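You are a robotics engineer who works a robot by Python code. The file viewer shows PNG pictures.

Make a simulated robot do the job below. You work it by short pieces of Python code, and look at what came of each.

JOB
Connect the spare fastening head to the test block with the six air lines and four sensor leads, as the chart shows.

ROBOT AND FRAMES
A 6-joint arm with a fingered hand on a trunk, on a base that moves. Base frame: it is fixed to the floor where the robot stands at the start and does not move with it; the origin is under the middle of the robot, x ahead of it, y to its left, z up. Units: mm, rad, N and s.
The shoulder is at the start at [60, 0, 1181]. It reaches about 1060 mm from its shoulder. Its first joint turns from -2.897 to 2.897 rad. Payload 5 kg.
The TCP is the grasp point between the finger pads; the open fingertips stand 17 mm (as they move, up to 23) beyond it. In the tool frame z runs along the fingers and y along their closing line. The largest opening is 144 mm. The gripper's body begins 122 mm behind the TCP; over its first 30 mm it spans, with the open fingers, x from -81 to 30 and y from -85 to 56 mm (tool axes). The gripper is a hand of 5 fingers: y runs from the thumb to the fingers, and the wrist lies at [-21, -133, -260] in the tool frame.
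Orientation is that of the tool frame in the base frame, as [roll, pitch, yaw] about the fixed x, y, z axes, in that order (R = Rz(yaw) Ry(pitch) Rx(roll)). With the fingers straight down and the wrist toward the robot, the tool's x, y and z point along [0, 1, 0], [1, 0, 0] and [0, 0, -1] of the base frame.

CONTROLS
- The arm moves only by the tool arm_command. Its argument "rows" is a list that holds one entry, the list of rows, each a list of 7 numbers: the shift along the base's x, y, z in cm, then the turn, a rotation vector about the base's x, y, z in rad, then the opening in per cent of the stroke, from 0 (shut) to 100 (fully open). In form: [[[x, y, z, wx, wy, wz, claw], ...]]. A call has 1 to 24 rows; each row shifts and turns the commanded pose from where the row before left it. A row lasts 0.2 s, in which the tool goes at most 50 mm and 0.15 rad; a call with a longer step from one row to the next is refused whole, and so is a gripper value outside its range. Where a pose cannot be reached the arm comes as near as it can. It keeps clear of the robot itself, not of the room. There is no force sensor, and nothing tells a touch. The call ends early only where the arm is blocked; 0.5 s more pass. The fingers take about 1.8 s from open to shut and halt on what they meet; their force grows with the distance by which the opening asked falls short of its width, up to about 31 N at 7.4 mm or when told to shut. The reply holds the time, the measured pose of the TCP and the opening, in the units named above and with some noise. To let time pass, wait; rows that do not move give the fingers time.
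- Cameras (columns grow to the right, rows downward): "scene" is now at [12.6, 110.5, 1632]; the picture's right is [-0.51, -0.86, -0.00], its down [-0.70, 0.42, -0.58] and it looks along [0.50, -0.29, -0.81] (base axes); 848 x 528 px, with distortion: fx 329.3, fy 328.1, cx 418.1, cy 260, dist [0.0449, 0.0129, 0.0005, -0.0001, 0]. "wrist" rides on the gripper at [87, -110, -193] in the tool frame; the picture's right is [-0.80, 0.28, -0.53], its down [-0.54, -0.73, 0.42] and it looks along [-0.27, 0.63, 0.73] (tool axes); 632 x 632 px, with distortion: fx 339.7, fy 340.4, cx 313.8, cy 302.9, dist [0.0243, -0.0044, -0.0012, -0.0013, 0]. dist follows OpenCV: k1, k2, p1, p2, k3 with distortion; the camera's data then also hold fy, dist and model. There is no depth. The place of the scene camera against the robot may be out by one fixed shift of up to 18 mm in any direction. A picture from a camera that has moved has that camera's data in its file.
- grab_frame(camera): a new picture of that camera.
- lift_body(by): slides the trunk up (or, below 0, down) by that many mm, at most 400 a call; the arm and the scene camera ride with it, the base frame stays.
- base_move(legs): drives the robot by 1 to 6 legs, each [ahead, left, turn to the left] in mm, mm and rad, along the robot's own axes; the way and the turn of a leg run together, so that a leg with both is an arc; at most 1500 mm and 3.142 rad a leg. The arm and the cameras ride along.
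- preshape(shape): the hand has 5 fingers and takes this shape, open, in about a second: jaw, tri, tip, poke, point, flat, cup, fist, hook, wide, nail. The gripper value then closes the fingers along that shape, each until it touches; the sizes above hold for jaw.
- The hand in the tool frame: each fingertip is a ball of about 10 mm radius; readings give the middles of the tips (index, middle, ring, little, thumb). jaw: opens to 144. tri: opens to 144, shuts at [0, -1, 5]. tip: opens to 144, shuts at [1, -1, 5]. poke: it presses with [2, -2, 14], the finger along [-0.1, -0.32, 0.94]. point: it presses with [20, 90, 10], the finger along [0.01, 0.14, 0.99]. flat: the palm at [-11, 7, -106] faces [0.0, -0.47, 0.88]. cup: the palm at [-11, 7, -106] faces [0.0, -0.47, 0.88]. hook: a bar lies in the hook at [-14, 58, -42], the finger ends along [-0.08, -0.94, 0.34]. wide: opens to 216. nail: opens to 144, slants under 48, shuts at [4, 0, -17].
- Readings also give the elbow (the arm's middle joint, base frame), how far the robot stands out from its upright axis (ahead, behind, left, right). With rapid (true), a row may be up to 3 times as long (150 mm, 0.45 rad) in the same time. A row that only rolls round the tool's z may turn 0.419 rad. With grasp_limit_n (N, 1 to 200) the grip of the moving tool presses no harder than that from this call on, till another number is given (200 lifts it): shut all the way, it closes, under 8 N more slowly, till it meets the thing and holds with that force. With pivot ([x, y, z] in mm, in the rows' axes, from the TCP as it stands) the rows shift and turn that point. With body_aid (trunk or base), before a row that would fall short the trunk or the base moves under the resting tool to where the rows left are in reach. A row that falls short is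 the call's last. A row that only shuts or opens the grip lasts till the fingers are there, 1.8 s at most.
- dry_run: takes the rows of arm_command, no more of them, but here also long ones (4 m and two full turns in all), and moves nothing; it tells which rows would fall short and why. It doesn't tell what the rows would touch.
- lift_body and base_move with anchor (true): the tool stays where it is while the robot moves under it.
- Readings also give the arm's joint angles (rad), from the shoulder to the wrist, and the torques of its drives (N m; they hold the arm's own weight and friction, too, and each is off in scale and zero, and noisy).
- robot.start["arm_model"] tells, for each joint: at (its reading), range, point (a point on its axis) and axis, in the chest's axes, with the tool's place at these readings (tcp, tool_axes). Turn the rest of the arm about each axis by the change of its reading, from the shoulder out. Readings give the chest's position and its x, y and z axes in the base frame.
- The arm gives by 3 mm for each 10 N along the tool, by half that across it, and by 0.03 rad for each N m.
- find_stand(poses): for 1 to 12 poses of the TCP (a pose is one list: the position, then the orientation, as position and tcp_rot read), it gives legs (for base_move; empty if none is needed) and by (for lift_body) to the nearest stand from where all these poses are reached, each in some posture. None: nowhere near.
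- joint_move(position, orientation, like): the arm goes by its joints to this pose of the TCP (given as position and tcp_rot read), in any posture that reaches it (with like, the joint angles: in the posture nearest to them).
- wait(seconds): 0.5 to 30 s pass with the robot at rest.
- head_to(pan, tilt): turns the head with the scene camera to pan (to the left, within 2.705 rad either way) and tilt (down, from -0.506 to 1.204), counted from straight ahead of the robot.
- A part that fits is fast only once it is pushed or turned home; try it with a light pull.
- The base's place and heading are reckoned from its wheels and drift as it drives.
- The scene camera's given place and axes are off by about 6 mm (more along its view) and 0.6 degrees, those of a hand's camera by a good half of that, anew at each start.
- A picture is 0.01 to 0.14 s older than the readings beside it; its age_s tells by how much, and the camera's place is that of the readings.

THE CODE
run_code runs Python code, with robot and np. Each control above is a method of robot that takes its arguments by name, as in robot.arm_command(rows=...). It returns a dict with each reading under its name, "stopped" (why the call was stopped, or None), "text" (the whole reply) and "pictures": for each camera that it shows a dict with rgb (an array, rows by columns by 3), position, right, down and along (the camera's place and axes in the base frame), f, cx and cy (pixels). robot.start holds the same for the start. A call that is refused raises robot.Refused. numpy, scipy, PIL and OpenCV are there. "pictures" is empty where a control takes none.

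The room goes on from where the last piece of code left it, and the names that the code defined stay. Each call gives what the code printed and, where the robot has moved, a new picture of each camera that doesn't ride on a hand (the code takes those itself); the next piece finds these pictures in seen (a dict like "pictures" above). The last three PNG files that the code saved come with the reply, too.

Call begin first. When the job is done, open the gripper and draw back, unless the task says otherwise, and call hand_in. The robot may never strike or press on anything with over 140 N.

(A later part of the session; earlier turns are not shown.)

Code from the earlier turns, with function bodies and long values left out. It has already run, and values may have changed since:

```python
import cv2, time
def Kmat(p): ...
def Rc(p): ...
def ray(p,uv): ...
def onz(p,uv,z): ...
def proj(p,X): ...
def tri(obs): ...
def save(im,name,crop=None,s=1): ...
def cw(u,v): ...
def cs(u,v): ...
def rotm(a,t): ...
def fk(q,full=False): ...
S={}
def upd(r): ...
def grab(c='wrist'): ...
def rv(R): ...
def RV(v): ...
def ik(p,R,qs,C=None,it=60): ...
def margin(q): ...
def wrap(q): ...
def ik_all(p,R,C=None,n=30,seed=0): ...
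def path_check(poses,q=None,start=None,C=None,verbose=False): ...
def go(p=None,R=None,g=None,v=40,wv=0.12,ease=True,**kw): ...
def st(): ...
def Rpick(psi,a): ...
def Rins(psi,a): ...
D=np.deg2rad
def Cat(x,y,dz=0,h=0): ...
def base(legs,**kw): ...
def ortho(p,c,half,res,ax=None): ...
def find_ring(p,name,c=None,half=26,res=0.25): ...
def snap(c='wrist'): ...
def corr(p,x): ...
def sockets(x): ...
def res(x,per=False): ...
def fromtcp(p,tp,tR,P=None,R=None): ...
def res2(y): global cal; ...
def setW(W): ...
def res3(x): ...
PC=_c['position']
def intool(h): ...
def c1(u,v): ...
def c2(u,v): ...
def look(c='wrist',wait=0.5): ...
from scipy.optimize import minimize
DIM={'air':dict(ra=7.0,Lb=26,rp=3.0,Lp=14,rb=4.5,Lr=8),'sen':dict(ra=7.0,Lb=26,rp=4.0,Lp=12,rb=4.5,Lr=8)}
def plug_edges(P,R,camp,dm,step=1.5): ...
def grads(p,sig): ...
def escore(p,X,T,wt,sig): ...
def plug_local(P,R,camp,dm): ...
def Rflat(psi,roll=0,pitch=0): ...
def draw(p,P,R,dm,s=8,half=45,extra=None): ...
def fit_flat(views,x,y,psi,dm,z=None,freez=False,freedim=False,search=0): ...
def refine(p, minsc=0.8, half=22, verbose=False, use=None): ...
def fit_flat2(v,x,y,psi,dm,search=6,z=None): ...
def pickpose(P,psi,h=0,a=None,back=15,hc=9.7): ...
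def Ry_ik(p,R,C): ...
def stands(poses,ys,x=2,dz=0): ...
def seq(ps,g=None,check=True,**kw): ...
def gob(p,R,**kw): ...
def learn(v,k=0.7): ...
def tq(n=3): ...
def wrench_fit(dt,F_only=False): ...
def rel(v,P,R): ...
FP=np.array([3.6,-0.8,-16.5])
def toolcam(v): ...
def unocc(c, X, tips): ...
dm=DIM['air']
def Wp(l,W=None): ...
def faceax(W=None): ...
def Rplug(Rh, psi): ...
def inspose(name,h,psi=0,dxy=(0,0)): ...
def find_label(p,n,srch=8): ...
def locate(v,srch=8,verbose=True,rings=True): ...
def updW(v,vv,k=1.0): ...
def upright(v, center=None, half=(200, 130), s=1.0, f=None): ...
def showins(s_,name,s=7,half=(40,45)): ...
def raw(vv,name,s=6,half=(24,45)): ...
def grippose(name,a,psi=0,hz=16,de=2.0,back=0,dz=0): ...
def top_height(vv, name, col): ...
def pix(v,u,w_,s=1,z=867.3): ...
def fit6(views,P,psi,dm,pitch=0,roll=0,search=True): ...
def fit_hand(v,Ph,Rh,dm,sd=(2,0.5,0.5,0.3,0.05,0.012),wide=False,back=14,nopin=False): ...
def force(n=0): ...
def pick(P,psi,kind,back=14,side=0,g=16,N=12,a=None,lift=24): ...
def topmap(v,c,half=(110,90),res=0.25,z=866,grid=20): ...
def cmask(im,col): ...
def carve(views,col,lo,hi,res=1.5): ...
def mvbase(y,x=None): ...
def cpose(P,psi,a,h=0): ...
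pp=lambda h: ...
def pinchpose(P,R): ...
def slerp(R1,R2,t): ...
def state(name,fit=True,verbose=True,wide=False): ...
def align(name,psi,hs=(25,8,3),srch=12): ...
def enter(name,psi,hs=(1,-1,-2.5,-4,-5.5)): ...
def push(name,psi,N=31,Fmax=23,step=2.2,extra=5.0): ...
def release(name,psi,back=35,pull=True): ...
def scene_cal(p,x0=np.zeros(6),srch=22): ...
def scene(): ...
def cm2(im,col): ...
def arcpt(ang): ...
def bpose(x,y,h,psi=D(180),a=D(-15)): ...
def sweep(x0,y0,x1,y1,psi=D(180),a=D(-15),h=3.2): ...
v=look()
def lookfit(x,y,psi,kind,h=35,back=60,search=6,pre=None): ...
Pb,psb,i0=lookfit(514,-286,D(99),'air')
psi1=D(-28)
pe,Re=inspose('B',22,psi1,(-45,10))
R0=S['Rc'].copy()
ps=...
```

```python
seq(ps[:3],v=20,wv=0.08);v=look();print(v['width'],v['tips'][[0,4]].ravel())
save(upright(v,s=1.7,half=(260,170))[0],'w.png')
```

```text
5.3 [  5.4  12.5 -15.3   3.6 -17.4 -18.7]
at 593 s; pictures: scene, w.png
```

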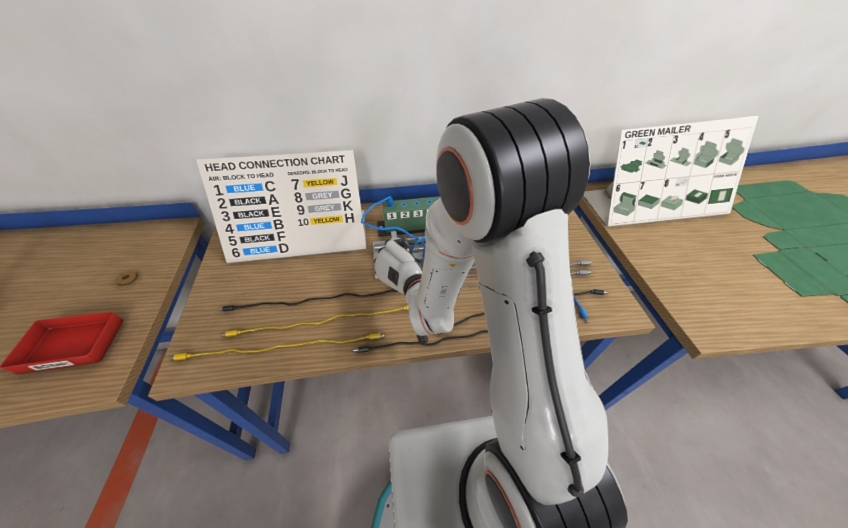

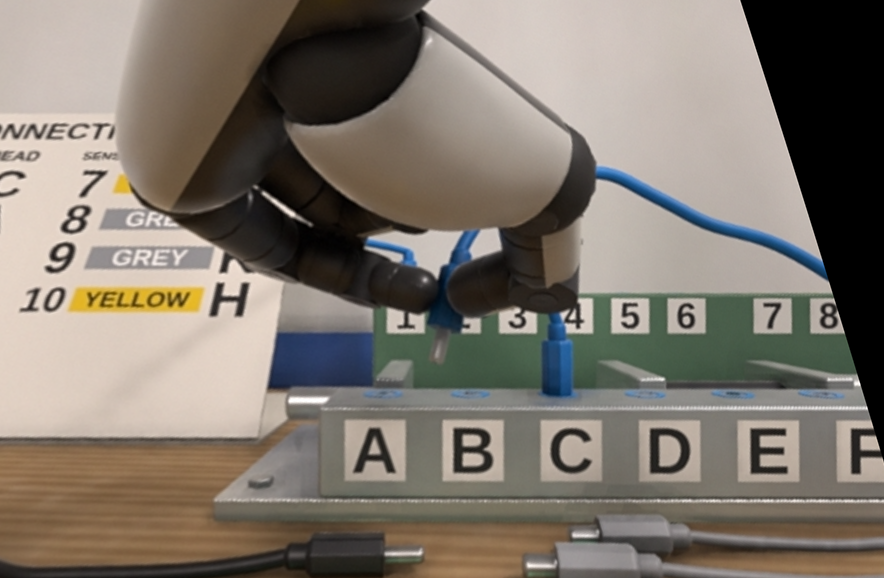

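```python
def fit_free(v,Ph,Rh,dm,sd=(2,0.8,0.8,0.5,0.3,0.3),starts=None,back=13):
    c=toolcam(v);sd=np.array(sd);piv=Ph-back*Rh[:,0];sc_=np.array([1,1,1,1/8,1/20,1/20])
    def pose(t):
        t=t*sc_;R=Rh@RV([0,t[4],t[5]])@RV([t[3],0,0]);return piv+Rh@t[:3]+back*R[:,0],R
    def mk(th,sig):
        P,R=pose(th);X,T,w=plug_edges(P,R,c['position'],dm,step=1.0);k=unocc(c,X,v['tips']);Xl,Tl,w=(X[k]-P)@R,T[k]@R,w[k]
        w=w*np.where(w==0.5,0.6,1);w=w/w.sum()*130
        def f(t):
            P,R=pose(t);return -escore(c,Xl@R.T+P,Tl@R.T,w,sig)+1.0*np.sum((t*sc_/sd)**2)
        return f
    out=[]
    for pt,yw in starts:
        th=np.array([0,0,0,0,D(pt)*20,D(yw)*20.]);f=mk(th,1.0)
        th=min([th+[s,y,0,0,0,dy] for s in (-2,-1,0,1,2) for y in (-2,-1,0,1,2) for dy in (-1,0,1)],key=f)
        for sig in (1.0,0.6):
            f=mk(th,sig);o=minimize(f,th,method='Nelder-Mead',options=dict(initial_simplex=np.vstack([th,th+np.eye(6)*0.7]),xatol=0.03,fatol=0.02,maxfev=600));th=o.x
        t=th*sc_;t[3:]=np.rad2deg(t[3:]);out.append((-mk(th,0.6)(th),t,*pose(th)));print((pt,yw),t.round(1),round(out[-1][0],1))
    return out
o=fit_free(v,S['Ph0'],S['Rh0'],dm,starts=[(0,14),(0,-14),(-12,7),(-24,0),(12,20),(24,0)])
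o.sort(key=lambda a:-a[0])
c=toolcam(v);im0,_=upright(v,v['tp']+v['tR']@S['Ph0'],half=(30,36),s=9)
save(np.hstack([(255*(im0/255.)**0.6).astype(np.uint8)]+[draw(c,a[2],a[3],dm,s=9,half=36) for a in o[:2]]),'a.png')
```

```text
(0, 14) [ 1.6 -0.3  0.1  6.8 12.4  3.8] 82.5
(0, -14) [  1.8   1.   -1.   18.3 -11.   -9.7] 126.7
(-12, 7) [  1.9   1.   -0.8  17.4 -12.6  -9.3] 125.8
(-24, 0) [  1.9   1.   -0.9  17.4 -12.5  -9.3] 125.9
(12, 20) [-3.5  0.7 -0.7  4.6 41.8  6.6] 108.0
(24, 0) [-1.  -1.3  0.7 -7.9 29.2 -2.1] 87.2
at 593 s; pictures: a.png
```

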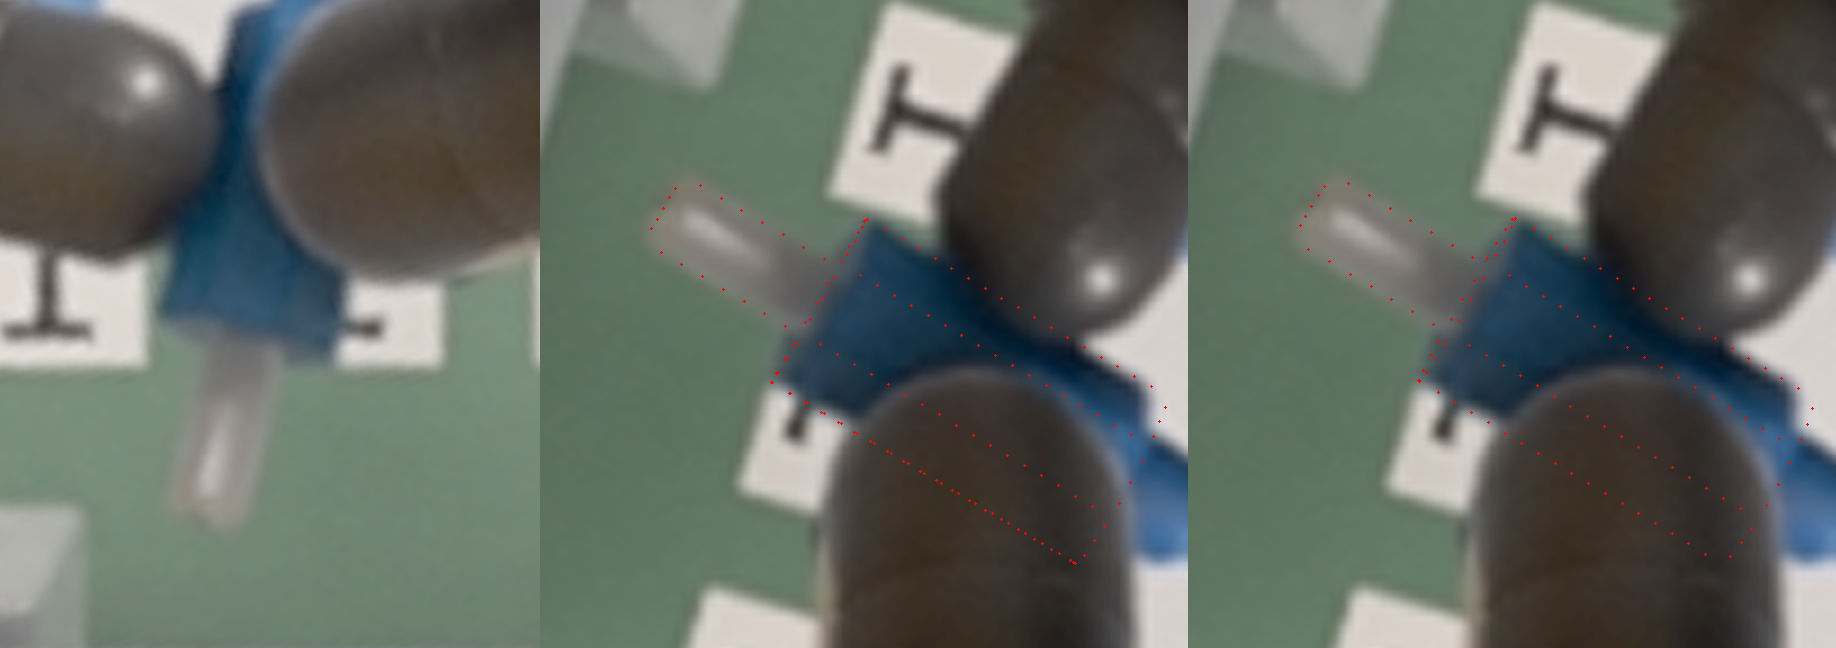

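```python
go(g=0,grasp_limit_n=28);v=look();print(v['width'],v['tips'][[0,4]].ravel())
o=fit_free(v,S['Ph0'],S['Rh0'],dm,starts=[(-5,-12),(-15,-8)]);o.sort(key=lambda a:-a[0]);S['Ph'],S['Rh']=o[0][2:]
ps=[inspose('B',28,psi1,(-25,5)),inspose('B',28,psi1)];print(path_check(ps+[inspose('B',-25,psi1)]),[p+R@PC for p,R in ps])
seq(ps,v=10,wv=0.05);v=look()
o=fit_free(v,S['Ph0'],S['Rh0'],dm,starts=[(-5,-12),(-15,-8),(-22,-4)]);o.sort(key=lambda a:-a[0])
c=toolcam(v);im0,_=upright(v,v['tp']+v['tR']@S['Ph0'],half=(30,36),s=9)
save(np.hstack([(255*(im0/255.)**0.6).astype(np.uint8)]+[draw(c,a[2],a[3],dm,s=9,half=36) for a in o[:1]]),'a.png');save(upright(v,s=1.7,half=(260,170))[0],'w.png')
```

```text
4.0 [  5.4  11.1 -15.2   4.1 -16.2 -18.4]
(-5, -12) [  2.2   1.1  -0.9  16.8  -2.4 -10.7] 119.3
(-15, -8) [ 2.2  0.9 -1.3 15.2 -2.9 -9.4] 119.5
{'q': array([-0.185,  0.613,  0.   ,  2.315,  0.271, -1.107, -1.116]), 'margin': np.float64(0.11), 'smin': np.float64(93.2), 'err': np.float64(0.0), 'jump': np.float64(0.11)} [array([ 403.941, -262.046,  978.363]), array([ 428.941, -267.046,  978.363])]
(-5, -12) [ 2.3  1.3 -0.8 14.8 -9.5 -7.9] 151.8
(-15, -8) [  2.4   1.1  -0.9  17.  -11.8  -6.1] 142.2
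(-22, -4) [  2.3   1.2  -0.8  16.  -10.4  -7.1] 149.3
at 599 s; pictures: scene, a.png, w.png
```

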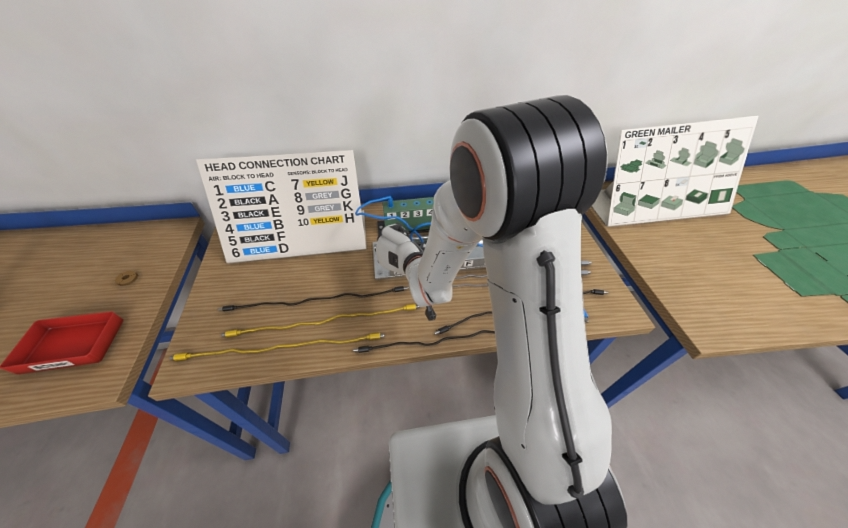

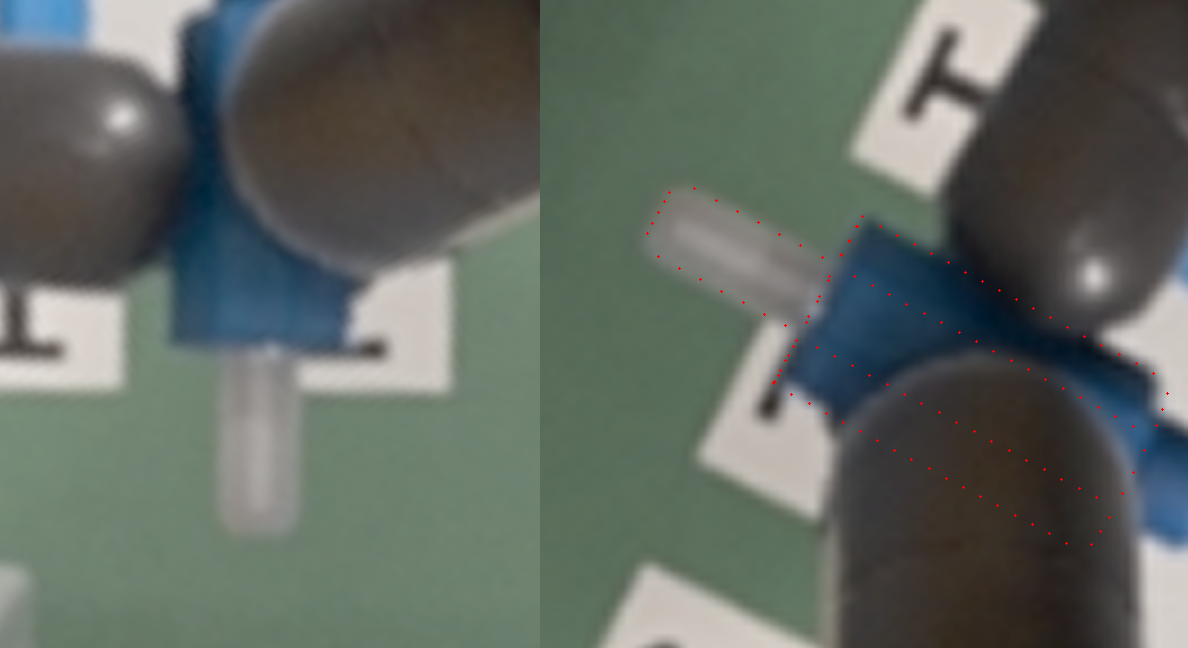

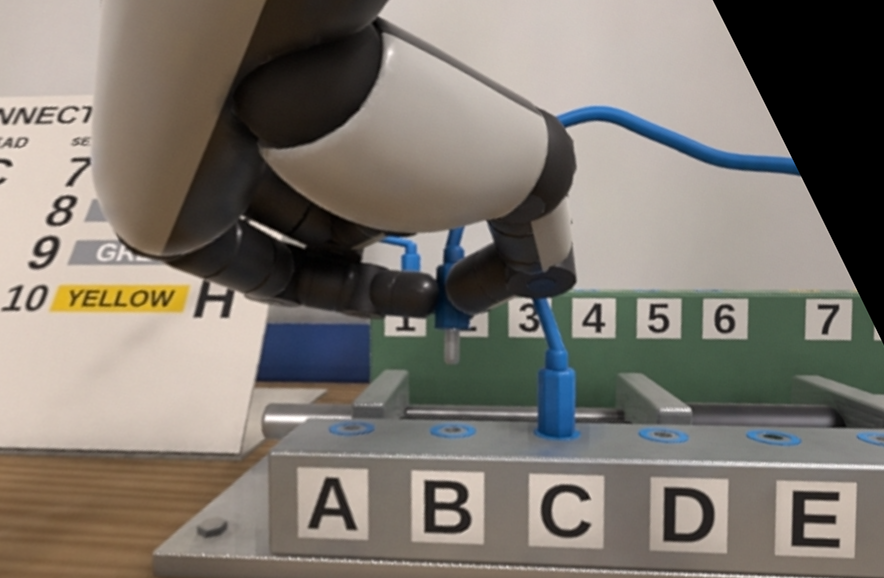

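```python
S['Ph0'],S['Rh0']=o[0][2:];S['Ph'],S['Rh']=o[0][2:]
print([p+R@PC for p,R in [inspose('B',-15,psi1)]])
ims=align('B',psi1,hs=(18,8,3),srch=6);ims2=enter('B',psi1);save(np.hstack(ims[1:]+ims2),'a.png')
```

```text
[array([ 429.481, -264.219,  909.046])]
 loc 4 5 6 7 A B C D rD E rE [-0.031  0.058  0.222  0.82   0.001  0.193] res 0.31
fit [ 0.   0.1 -0.1  7.6 -0.1 -0.1] 132
tip [ 1.1 -1.6 18.2] tilt [ 2.2 -2.5] fit [-0.1  0.1 -0.2 14.5  3.3  0.3] 130 F [0. 0. 0.] w 3.6
tip [ 0.2 -0.6  8.7] tilt [ 0.4 -0.3] fit [-0.5 -0.2 -0.   5.5  3.8  0.2] 114 F [0. 0. 0.] w 3.6
tip [-0.6 -0.   2.4] tilt [-0.2 -0.1] fit [-0.3  0.1 -0.1 14.1  3.2  0.4] 99 F [0. 0. 0.] w 3.6
1 [0. 0.] tip [-0.   0.   0.8] tilt [-0.2  0.4] F [-1.1 -0.1  0.7] w 3.9
-1 [0. 0.] tip [-0.2 -0.1 -1.1] tilt [-0.2  0.4] F [-0.6  0.   0.3] w 3.9
-2.5 [0. 0.] tip [ 0.1 -0.3 -2.2] tilt [-0.2  0.4] F [0.4 0.  1.1] w 3.4
-4 [0. 0.] tip [ 0.9  0.5 -3. ] tilt [-0.1  0.4] F [ 0.7 -0.6  4.6] w 3.2
-5.5 [0. 0.] tip [ 1.1  0.4 -3.3] tilt [-0.1  0.4] F [ 1.2 -0.4  5.5] w 3.1
at 612 s; pictures: scene, a.png
```

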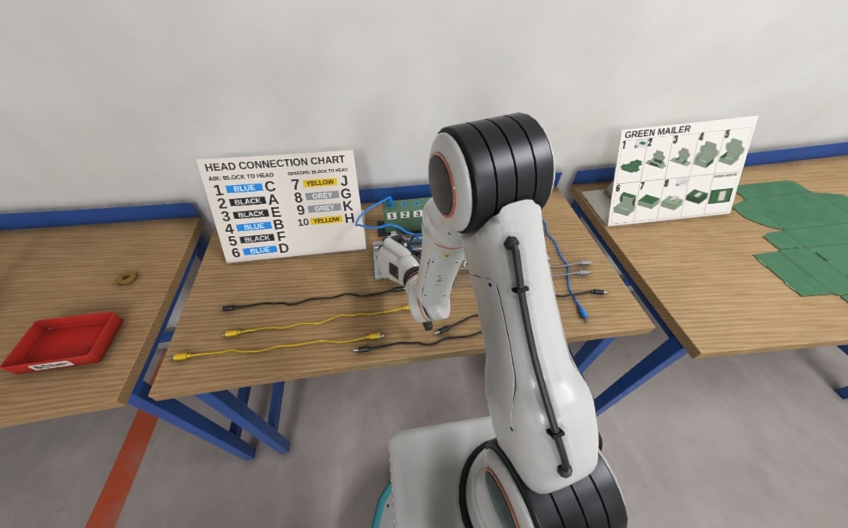

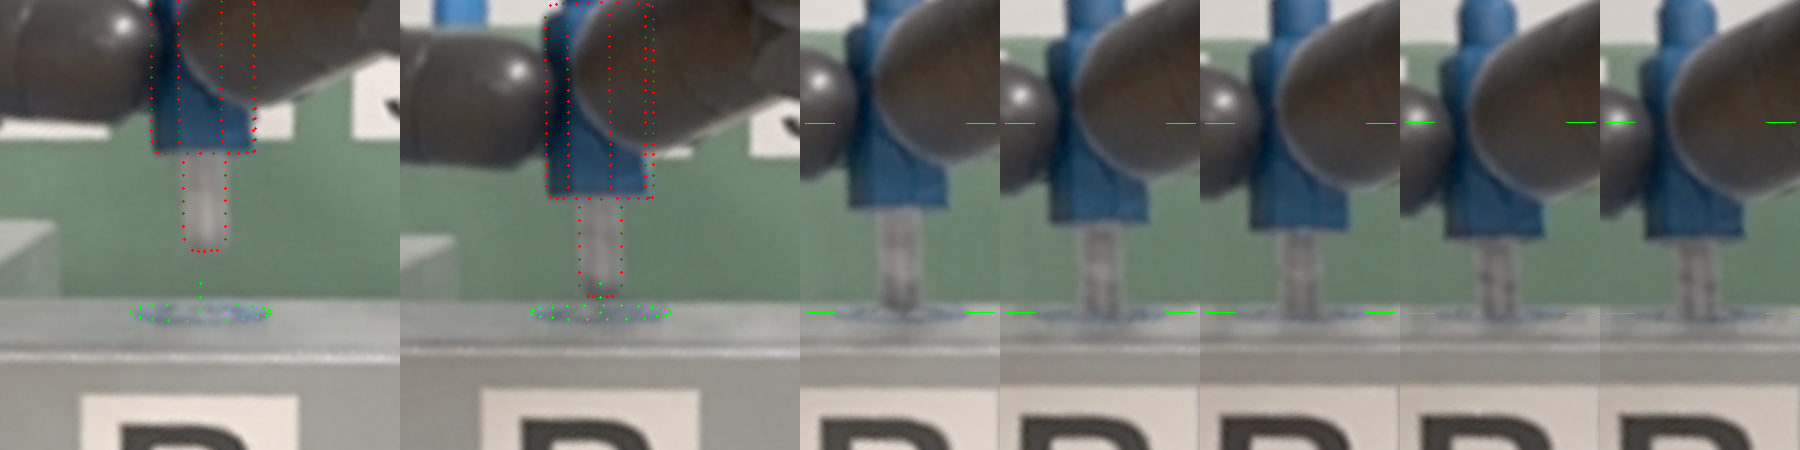

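```python
S['dxy']=np.array([0.7,0.]);ims=push('B',psi1,N=None);save(np.hstack(ims[-10:]),'a.png')
```

```text
-7.7 [0.7 0. ] tip [ 1.4  0.5 -4.1] tilt [-0.1  0.4] F [ 0.3 -1.5 10.4] w 3.5
-9.9 [0.7 0. ] tip [-0.1  0.4 -7.1] tilt [-0.1  0.4] F [-1.5 -1.1  8.8] w 3.1
-12.1 [0.7 0. ] tip [ 0.   0.6 -7.6] tilt [-0.1  0.3] F [-3.3 -2.8 13.7] w 3.1
-14.3 [0.7 0. ] tip [ 0.1  0.6 -8.2] tilt [-0.   0.3] F [-4.1 -2.2 18.8] w 3.3
-16.5 [0.7 0. ] tip [ -0.4   0.8 -10.5] tilt [0.  0.5] F [-4.5 -1.6 17.7] w 3.0
-18.7 [0.7 0. ] tip [ -0.4   1.2 -12.6] tilt [0.1 0.5] F [-5.5 -3.2 20.4] w 3.6
-20.9 [0.7 0. ] tip [ -0.5   1.2 -13.6] tilt [0.1 0.5] F [-3.1 -2.4 21.8] w 3.6
-23.1 [0.7 0. ] tip [ -0.4   1.3 -14.2] tilt [0.1 0.6] F [-5.7 -2.1 24.8] w 3.9
-25.3 [0.7 0. ] tip [ -0.5   1.4 -16.3] tilt [0.3 0.6] F [-5.4 -2.4 28.3] w 4.6
at 621 s; pictures: scene, a.png
```

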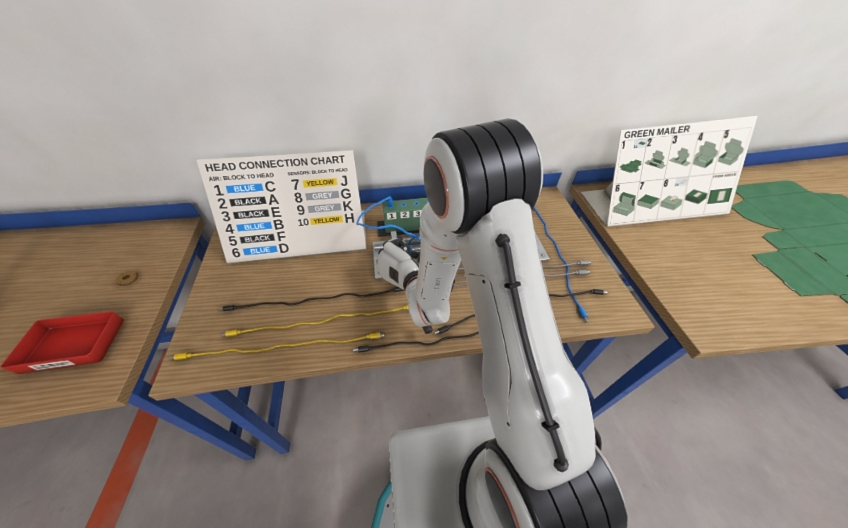

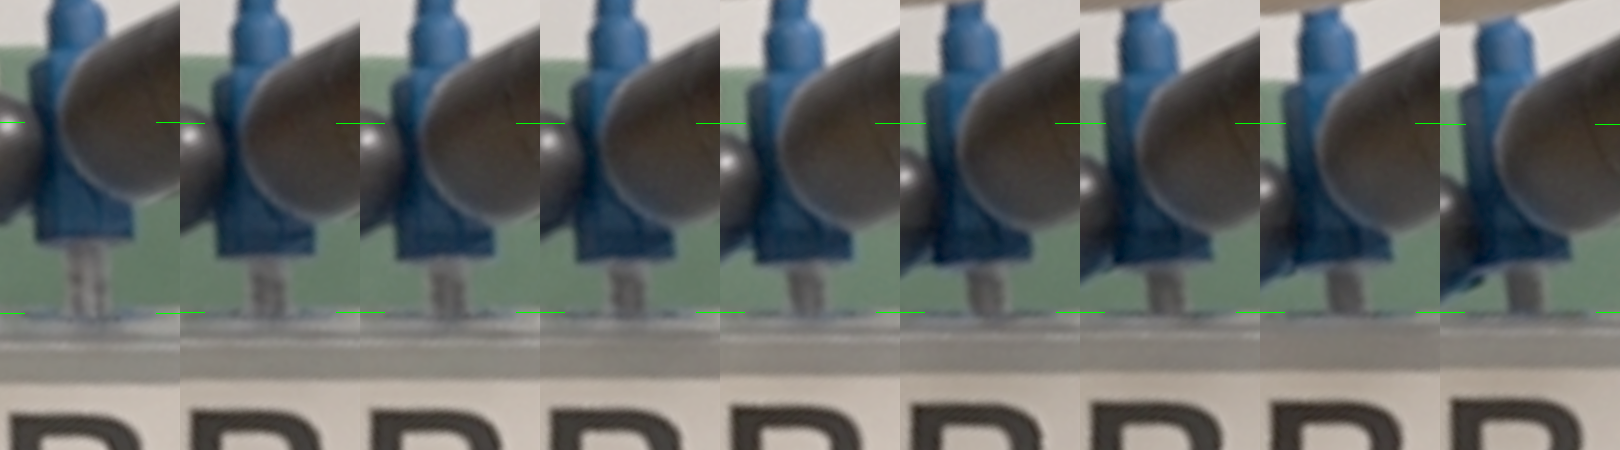

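```python
ims=[]
for h,dxy in ((-19.5,(0,-0.5)),(-17,(-1.2,-1.6)),(-16.5,(-1.8,-2.2))):
    gob(*inspose('B',h,psi1,dxy),v=4);s_=state('B',fit=False);ims.append(raw(s_['v'],'B',s=5,half=(22,45)))
go(g=12,grasp_limit_n=5);v=look();ims.append(raw(locate(v,4,False),'B',s=5,half=(22,45)));print(v['width'],force())
save(np.hstack(ims),'a.png')
```

```text
tip [ -0.9   1.1 -15.8] tilt [0.  0.6] F [-2.   1.1 13.2] w 4.5
tip [ -1.3   0.9 -15.2] tilt [-0.1  0.6] F [0.6 2.4 7. ] w 4.0
tip [ -1.6   0.7 -15.1] tilt [-0.   0.6] F [1.6 4.  7.3] w 3.7
19.0 [ 2.792  0.36  -1.094]
at 627 s; pictures: scene, a.png
```

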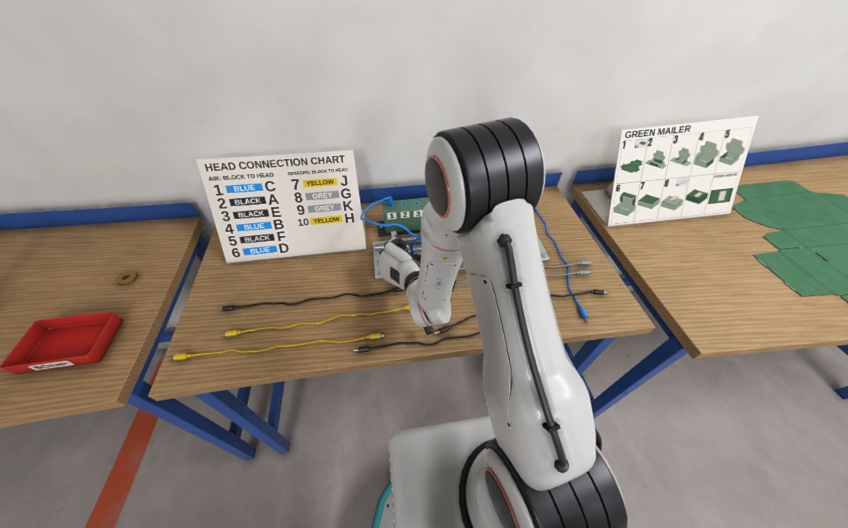

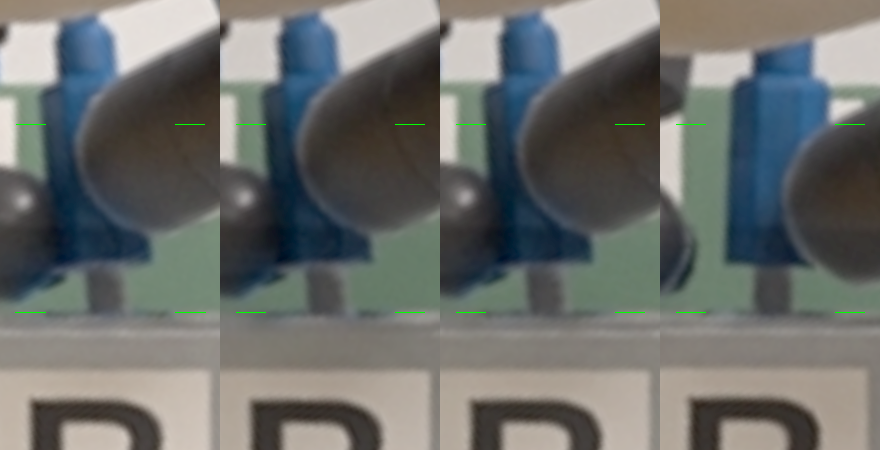

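```python
def repush(name,psi,gap,a=D(30),approach=False,Fmax=22,de=2.0):
    hz=gap+16.5;gp=lambda **k:grippose(name,a,psi,hz=hz,de=de,**k)
    if approach: gob(*gp(back=30),g=16,v=12);gob(*gp(back=10),v=6)
    go(g=16);gob(*gp(),v=4,wv=0.04);v=look();learn(locate(v,4,False),0.9);gob(*gp(),v=4);S['t0']=tq(2);ims=[raw(locate(look(wait=0),4,False),name,s=5,half=(18,45))]
    go(g=0,grasp_limit_n=31);dz=0;dxy=np.zeros(2)
    for k in range(14):
        dz-=2.2;p,R=gp(dz=dz);gob(p+[*dxy,0],R,v=4);v=look();vv=locate(v,4,False) or v;F=force();d=vv['tp']-gp()[0];print(round(dz,1),dxy.round(1),d.round(1),F.round(1),v['width']);ims.append(raw(vv,name,s=5,half=(18,45)))
        if np.linalg.norm(F[:2])>2.5: dxy+=np.clip(0.12*F[:2],-0.5,0.5)
        if (F[2]>Fmax and d[2]<-gap-1.2) or d[2]<-gap-4.5 or F[2]>30: break
    S['rp']=dict(gp=gp,dz=dz,dxy=dxy,F=F[2]);return ims
def release2(name,psi,back=35):
    r=S['rp'];F=r['F'];dz=r['dz']
    for i in range(8):
        dz+=min(max((F+2)/3*0.9,0.8),6);p,R=r['gp'](dz=dz);gob(p+[*r['dxy'],0],R,v=4);upd(robot.wait(seconds=0.5));F=force()[2];print(' unload',round(dz,1),round(F,1),end=';')
        if F<-0.8: break
    go(g=16,grasp_limit_n=5);i0=raw(locate(look(),4,False),name,s=5,half=(18,45));e=np.array([np.cos(psi),np.sin(psi),0]);gob(p-e*back,R,v=8);print();return [i0]
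ims=repush('B',psi1,6.5);save(np.hstack(ims[:1]+ims[1:][-9:]),'a.png')
```

```text
-2.2 [0. 0.] [-0.1  0.6 -0.8] [0.  1.8 2.7] 5.3
-4.4 [0. 0.] [ 0.1  0.5 -1.7] [-0.4  2.6  5.7] 5.4
-6.6 [-0.   0.3] [ 0.1  0.9 -3.1] [-1.3  1.9 10. ] 5.9
-8.8 [-0.   0.3] [ 0.2  1.2 -4.1] [-1.1  0.2 13. ] 6.0
-11.0 [-0.   0.3] [-0.1  0.6 -7.7] [-1.   0.2  8.8] 6.1
-13.2 [-0.   0.3] [-0.   0.6 -8. ] [-1.8 -0.7 14.1] 6.2
-15.4 [-0.   0.3] [-0.   0.7 -8.3] [-2.8 -1.4 16.8] 6.6
-17.6 [-0.4  0.1] [-0.6  0.7 -9.4] [-3.1  1.5 19.3] 6.4
-19.8 [-0.8  0.3] [ -1.    0.9 -10.3] [-1.7  1.  22.5] 6.1
at 642 s; pictures: scene, a.png
```

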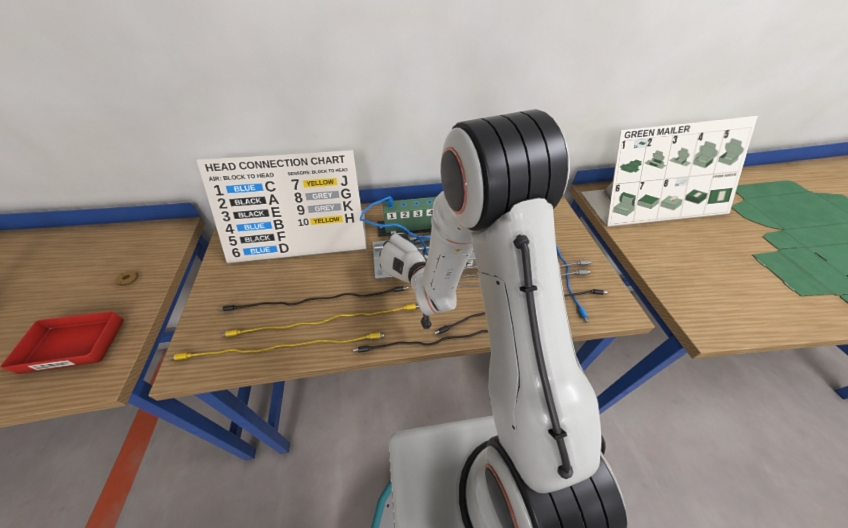

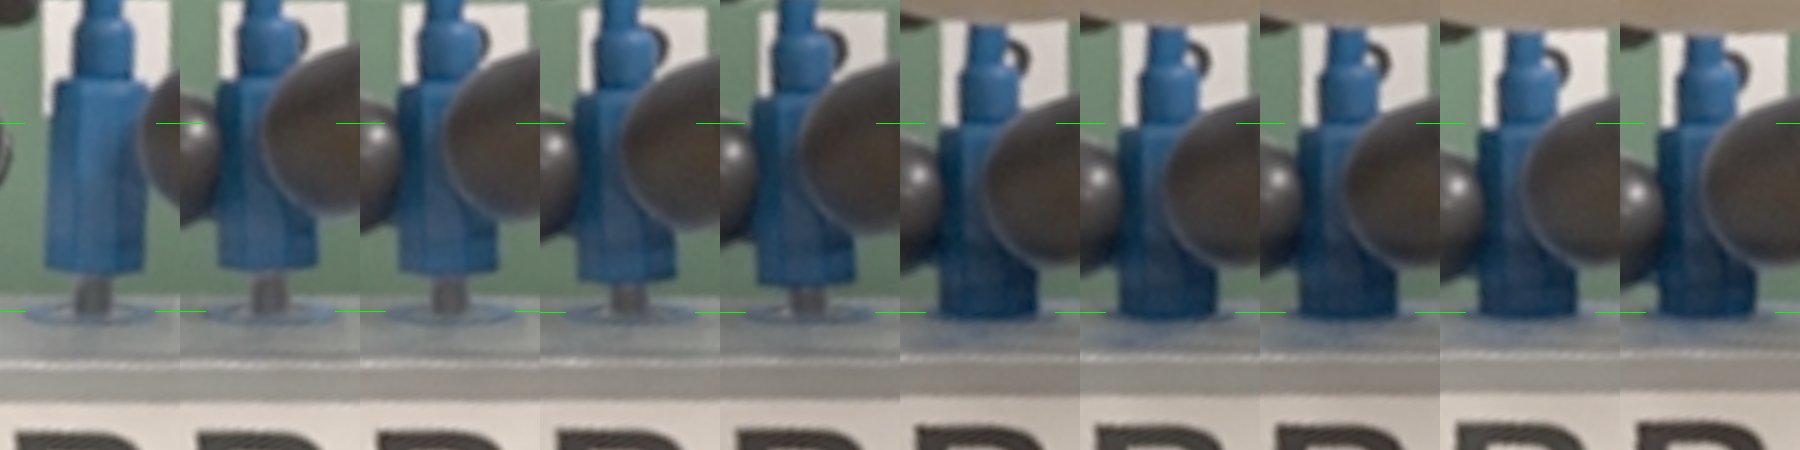

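```python
i=release2('B',psi1,back=40);save(i[0],'a.png')
p,R=S['pc'].copy(),S['Rc'].copy();print(force())
go(p+[-10,45,35],R,v=12);print(force())
seq([pinchpose([560,-130,1060],Rins(D(-10),D(55)))],v=25)
v=look();save(v,'w.png')
```

```text
unload -13.8 10.0; unload -10.2 4.9; unload -8.1 0.2; unload -7.3 -1.1;
[ 1.961 -0.003 -0.205]
[-1.519 -0.997  1.725]
at 655 s; pictures: scene, a.png, w.png
```

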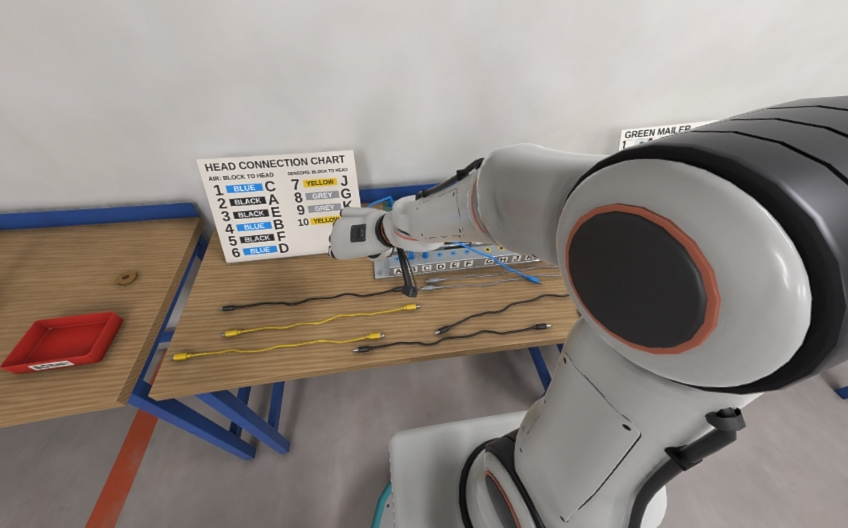

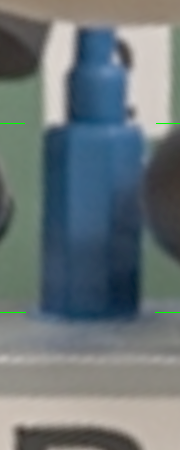

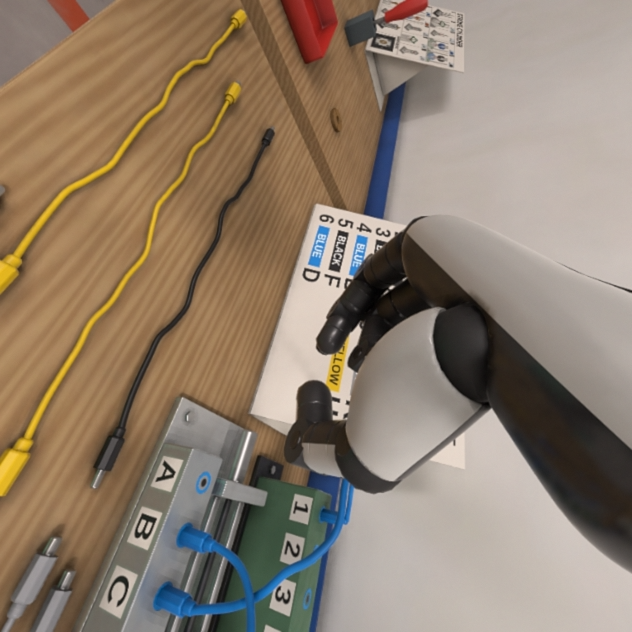

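```python
def overview(y=None,x=560,z=1130,psi=105,a=20,crop=(340,150,640,370),pre=None):
    by=S['r']['robot x, y, heading'][1];y=by-280 if y is None else y
    seq((pre or [])+[pinchpose([x,y,z],Rpick(D(psi),D(a)))],v=35);v=look();sc=scene()
    a_=cv2.resize(sc['rgb'][crop[1]:crop[3],crop[0]:crop[2]],None,fx=632/(crop[3]-crop[1]),fy=632/(crop[3]-crop[1]),interpolation=cv2.INTER_CUBIC)
    save(np.hstack([a_,v['rgb']]),'w.png');return v,sc
v,sc=overview(pre=[pinchpose([540,-250,1130],Rpick(D(130),D(10)))])
```

```text
at 662 s; pictures: scene, w.png
```

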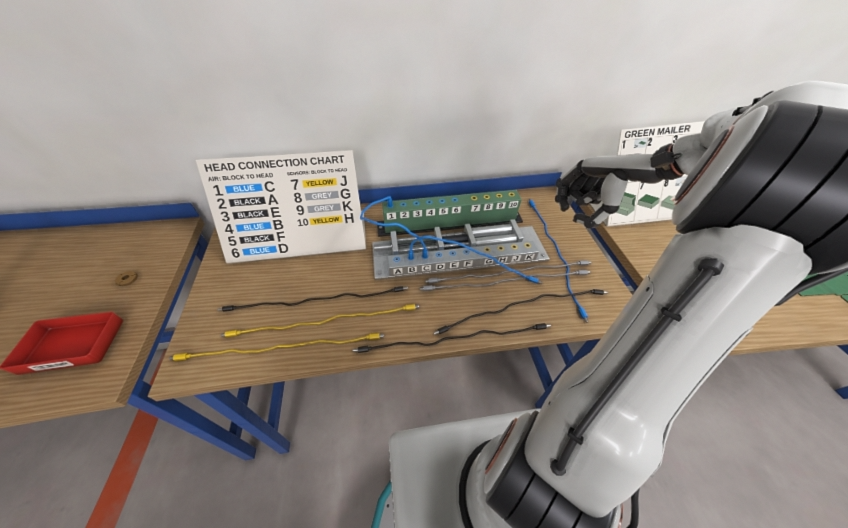

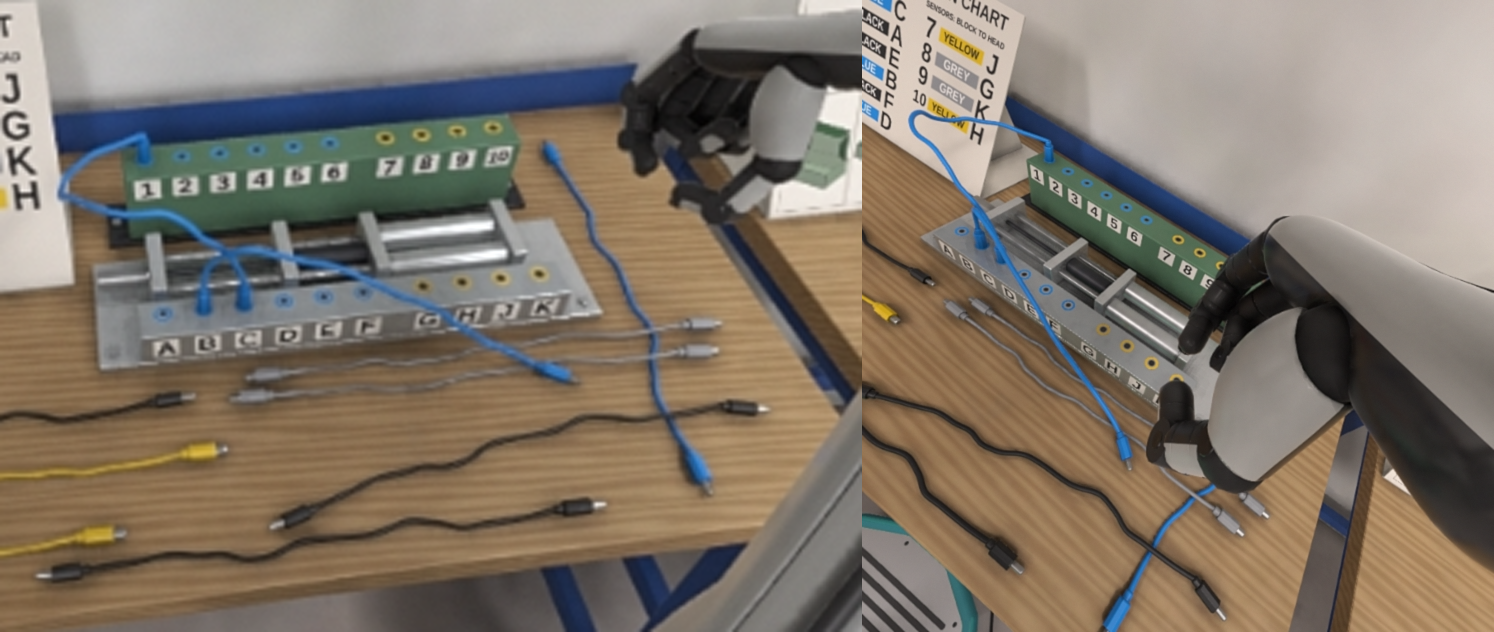

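```python
a2=D(-35)
seq([pinchpose([520,-330,1120],Rpick(D(160),D(0))),bpose(560,-225,110,a=D(-25))],g=2)
v=look();learn(v,1);i0=topmap(v,[540,-210],(100,100),0.4)
sweep(539,-228,495,-228,a=D(-20))
gob(*bpose(560,-205,45,a=a2),v=15)
sweep(604,-203,566,-203,a=a2)
gob(*bpose(560,-225,90,a=D(-25)),v=15);v=look();save(np.hstack([i0,topmap(v,[540,-210],(100,100),0.4)]),'a.png')
```

```text
12 [ 0.9  0.6 -0.7];7 [ 0.7  0.5 -0.5];3.2 [ 1.1  0.7 -0.3];[ 2.5 -0.2  0.7]
12 [ 1.8  0.9 -1.9];7 [ 1.3  0.1 -0.7];3.2 [ 1.7  0.1 -0.9];[ 3.3  0.6 -2.3]
at 694 s; pictures: scene, a.png
```

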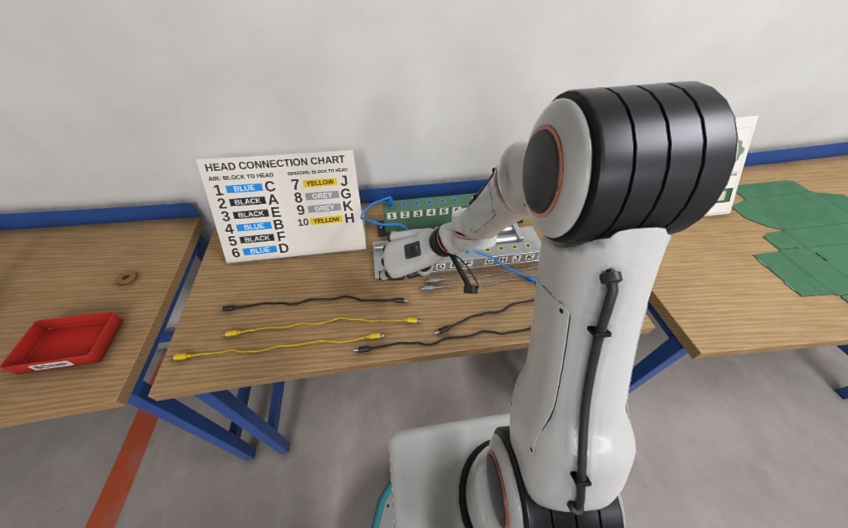

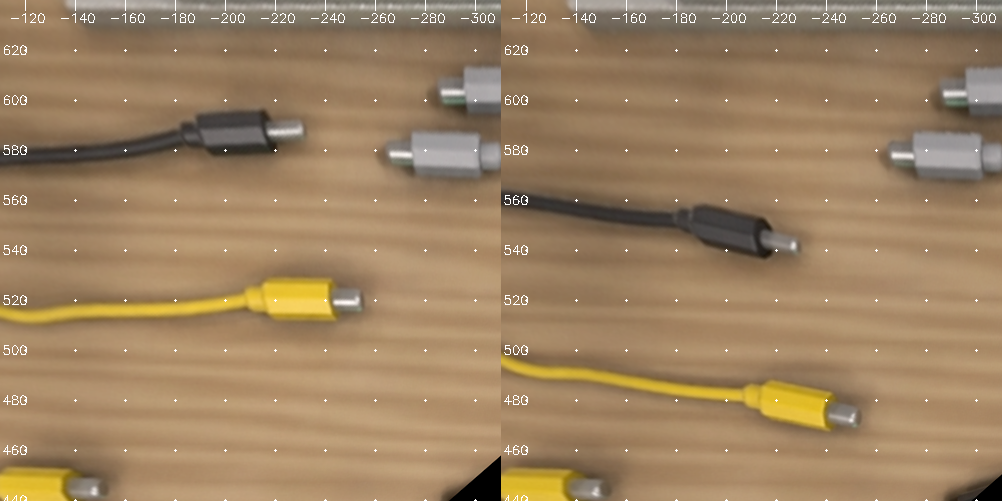

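```python
Pb,psb,i0=lookfit(544,-216,D(-103),'air',pre=[pinchpose([530,-190,1010],Rpick(D(215),D(10)))]);save(i0,'b.png')
print(pick(Pb,psb,'air',back=15,N=26))
```

```text
plug [ 543.79  -215.256  867.3  ] -102.6 122
 h 8 [-1.731 -1.088  0.375] [-0.002  0.008  0.004]
 h 4 [-0.78  -0.8    0.362] [ 0.117 -0.233 -0.266]
 h 2 [-0.232 -0.52  -0.183] [-0.046  0.208 -0.179]
 h 0.7 [-0.765 -0.309  0.517] [0.397 0.202 0.717]
 h -0.6 [-0.52  -0.469  1.818] [-0.423 -0.926  3.61 ]
 shut 10.9 [  4.3  14.1 -15.8] [  4.2 -17.5 -19.2] [ 0.738 -0.096  1.271]
 table fit [0.517 0.461 0.001 1.539 0.004 0.995] 127 [15.213 -2.43  -7.725] [ 0.892 -0.019  0.451]
 lifted 6.8 [  5.   12.2 -15.4] [  3.2 -15.8 -18.4] [ 0.062  0.091 -0.142 -3.676  0.131  0.159] 136
True
at 714 s; pictures: scene, b.png, a.png
```

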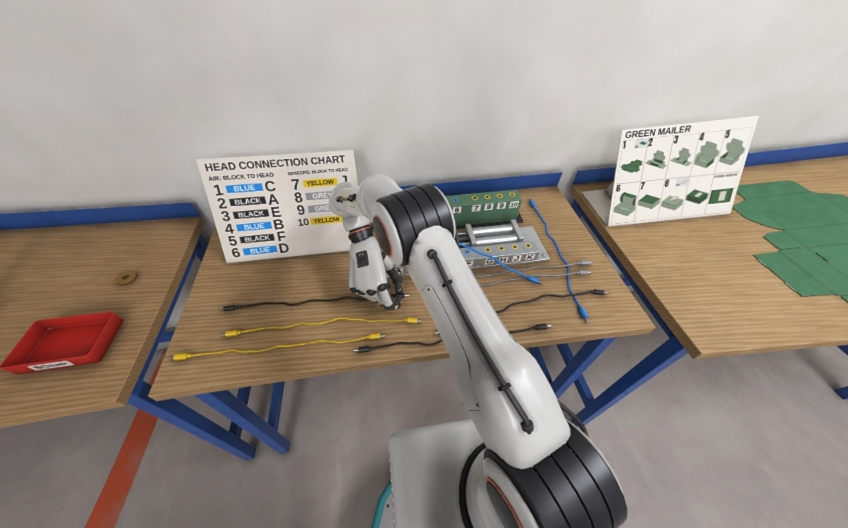

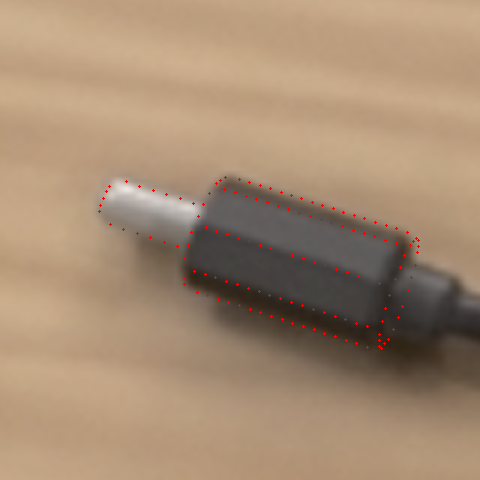

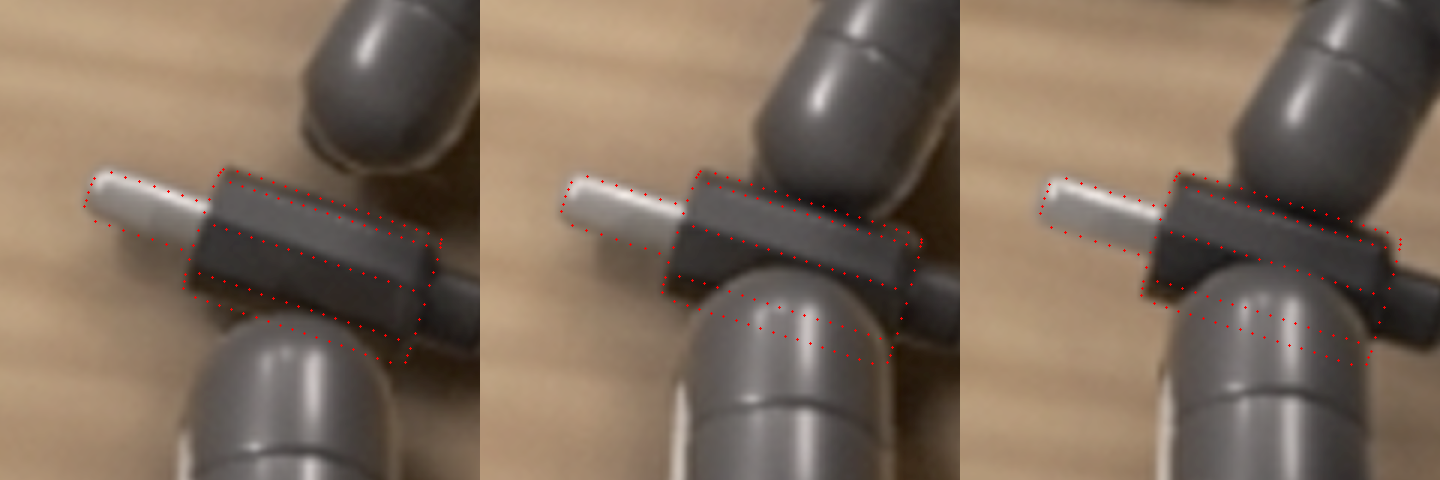

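```python
def carry_report(name,starts=((0,0),(-10,-6),(10,6),(0,-10),(0,10))):
    v=look();print(v['width'],v['tips'][[0,4]].ravel());dm=S['dm']
    o=fit_free(v,S['Ph0'],S['Rh0'],dm,sd=(2,0.8,0.8,0.5,0.2,0.15),starts=starts);o.sort(key=lambda a:-a[0])
    c=toolcam(v);im0,_=upright(v,v['tp']+v['tR']@S['Ph0'],half=(30,36),s=7);w_=upright(v,s=1.5,half=(230,168))[0]
    save(np.hstack([(255*(im0/255.)**0.55).astype(np.uint8),draw(c,o[0][2],o[0][3],dm,s=7,half=36),w_]),'a.png');return o
psi1=D(-28)
pe,Re=inspose('A',20,psi1,(-40,10));R0=S['Rc'].copy()
ps=[pinchpose([548,-195,935],R0),pinchpose([570,-195,950],slerp(R0,Re,0.33)),pinchpose([600,-200,960],slerp(R0,Re,0.66)),(pe,Re),inspose('A',20,psi1),inspose('A',-25,psi1)]
print(path_check(ps,verbose=True));print([(p+R@PC).round() for p,R in ps])
seq(ps[:5],v=20,wv=0.08);o=carry_report('A')
```

```text
[-0.351  1.004  0.     1.152 -2.343 -2.191  1.504] 0.52 69.8 0.0
[-0.219  0.567  0.     1.696 -2.506 -1.234  1.188] 0.36 109.3 0.0
[-0.164  0.298  0.     2.187 -1.801 -0.376  0.311] 0.38 39.1 0.0
[-0.355  0.468  0.     2.433  0.49  -1.149 -0.986] 0.13 97.8 0.0
[-0.29   0.51   0.     2.333  0.398 -1.077 -0.998] 0.23 101.6 0.0
[-0.29   0.648  0.     2.292  0.429 -1.195 -0.948] 0.27 104.3 0.0
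{'q': array([-0.29 ,  0.648,  0.   ,  2.292,  0.429, -1.195, -0.948]), 'margin': np.float64(0.13), 'smin': np.float64(32.7), 'err': np.float64(0.0), 'jump': np.float64(0.48)}
[array([ 659., -215., 1137.]), array([ 538., -288., 1160.]), array([ 429., -288., 1090.]), array([ 389., -200.,  961.]), array([ 429., -210.,  961.]), array([ 429., -210.,  916.])]
4.8 [  5.   12.2 -15.4   3.8 -16.2 -18.8]
(0, 0) [ 2.2 -0.9  0.3 -3.9 -1.8 -0.5] 137.0
(-10, -6) [  2.8   0.7  -0.8  17.4 -16.2   1.3] 141.2
(10, 6) [ 1.8 -0.3  0.1 -3.2  7.9  5.1] 112.1
(0, -10) [ 0.9  1.  -0.8 16.8  1.5 -9.4] 156.9
(0, 10) [ 1.9 -0.3 -0.  -2.1  4.1  7. ] 110.2
at 728 s; pictures: scene, a.png
```

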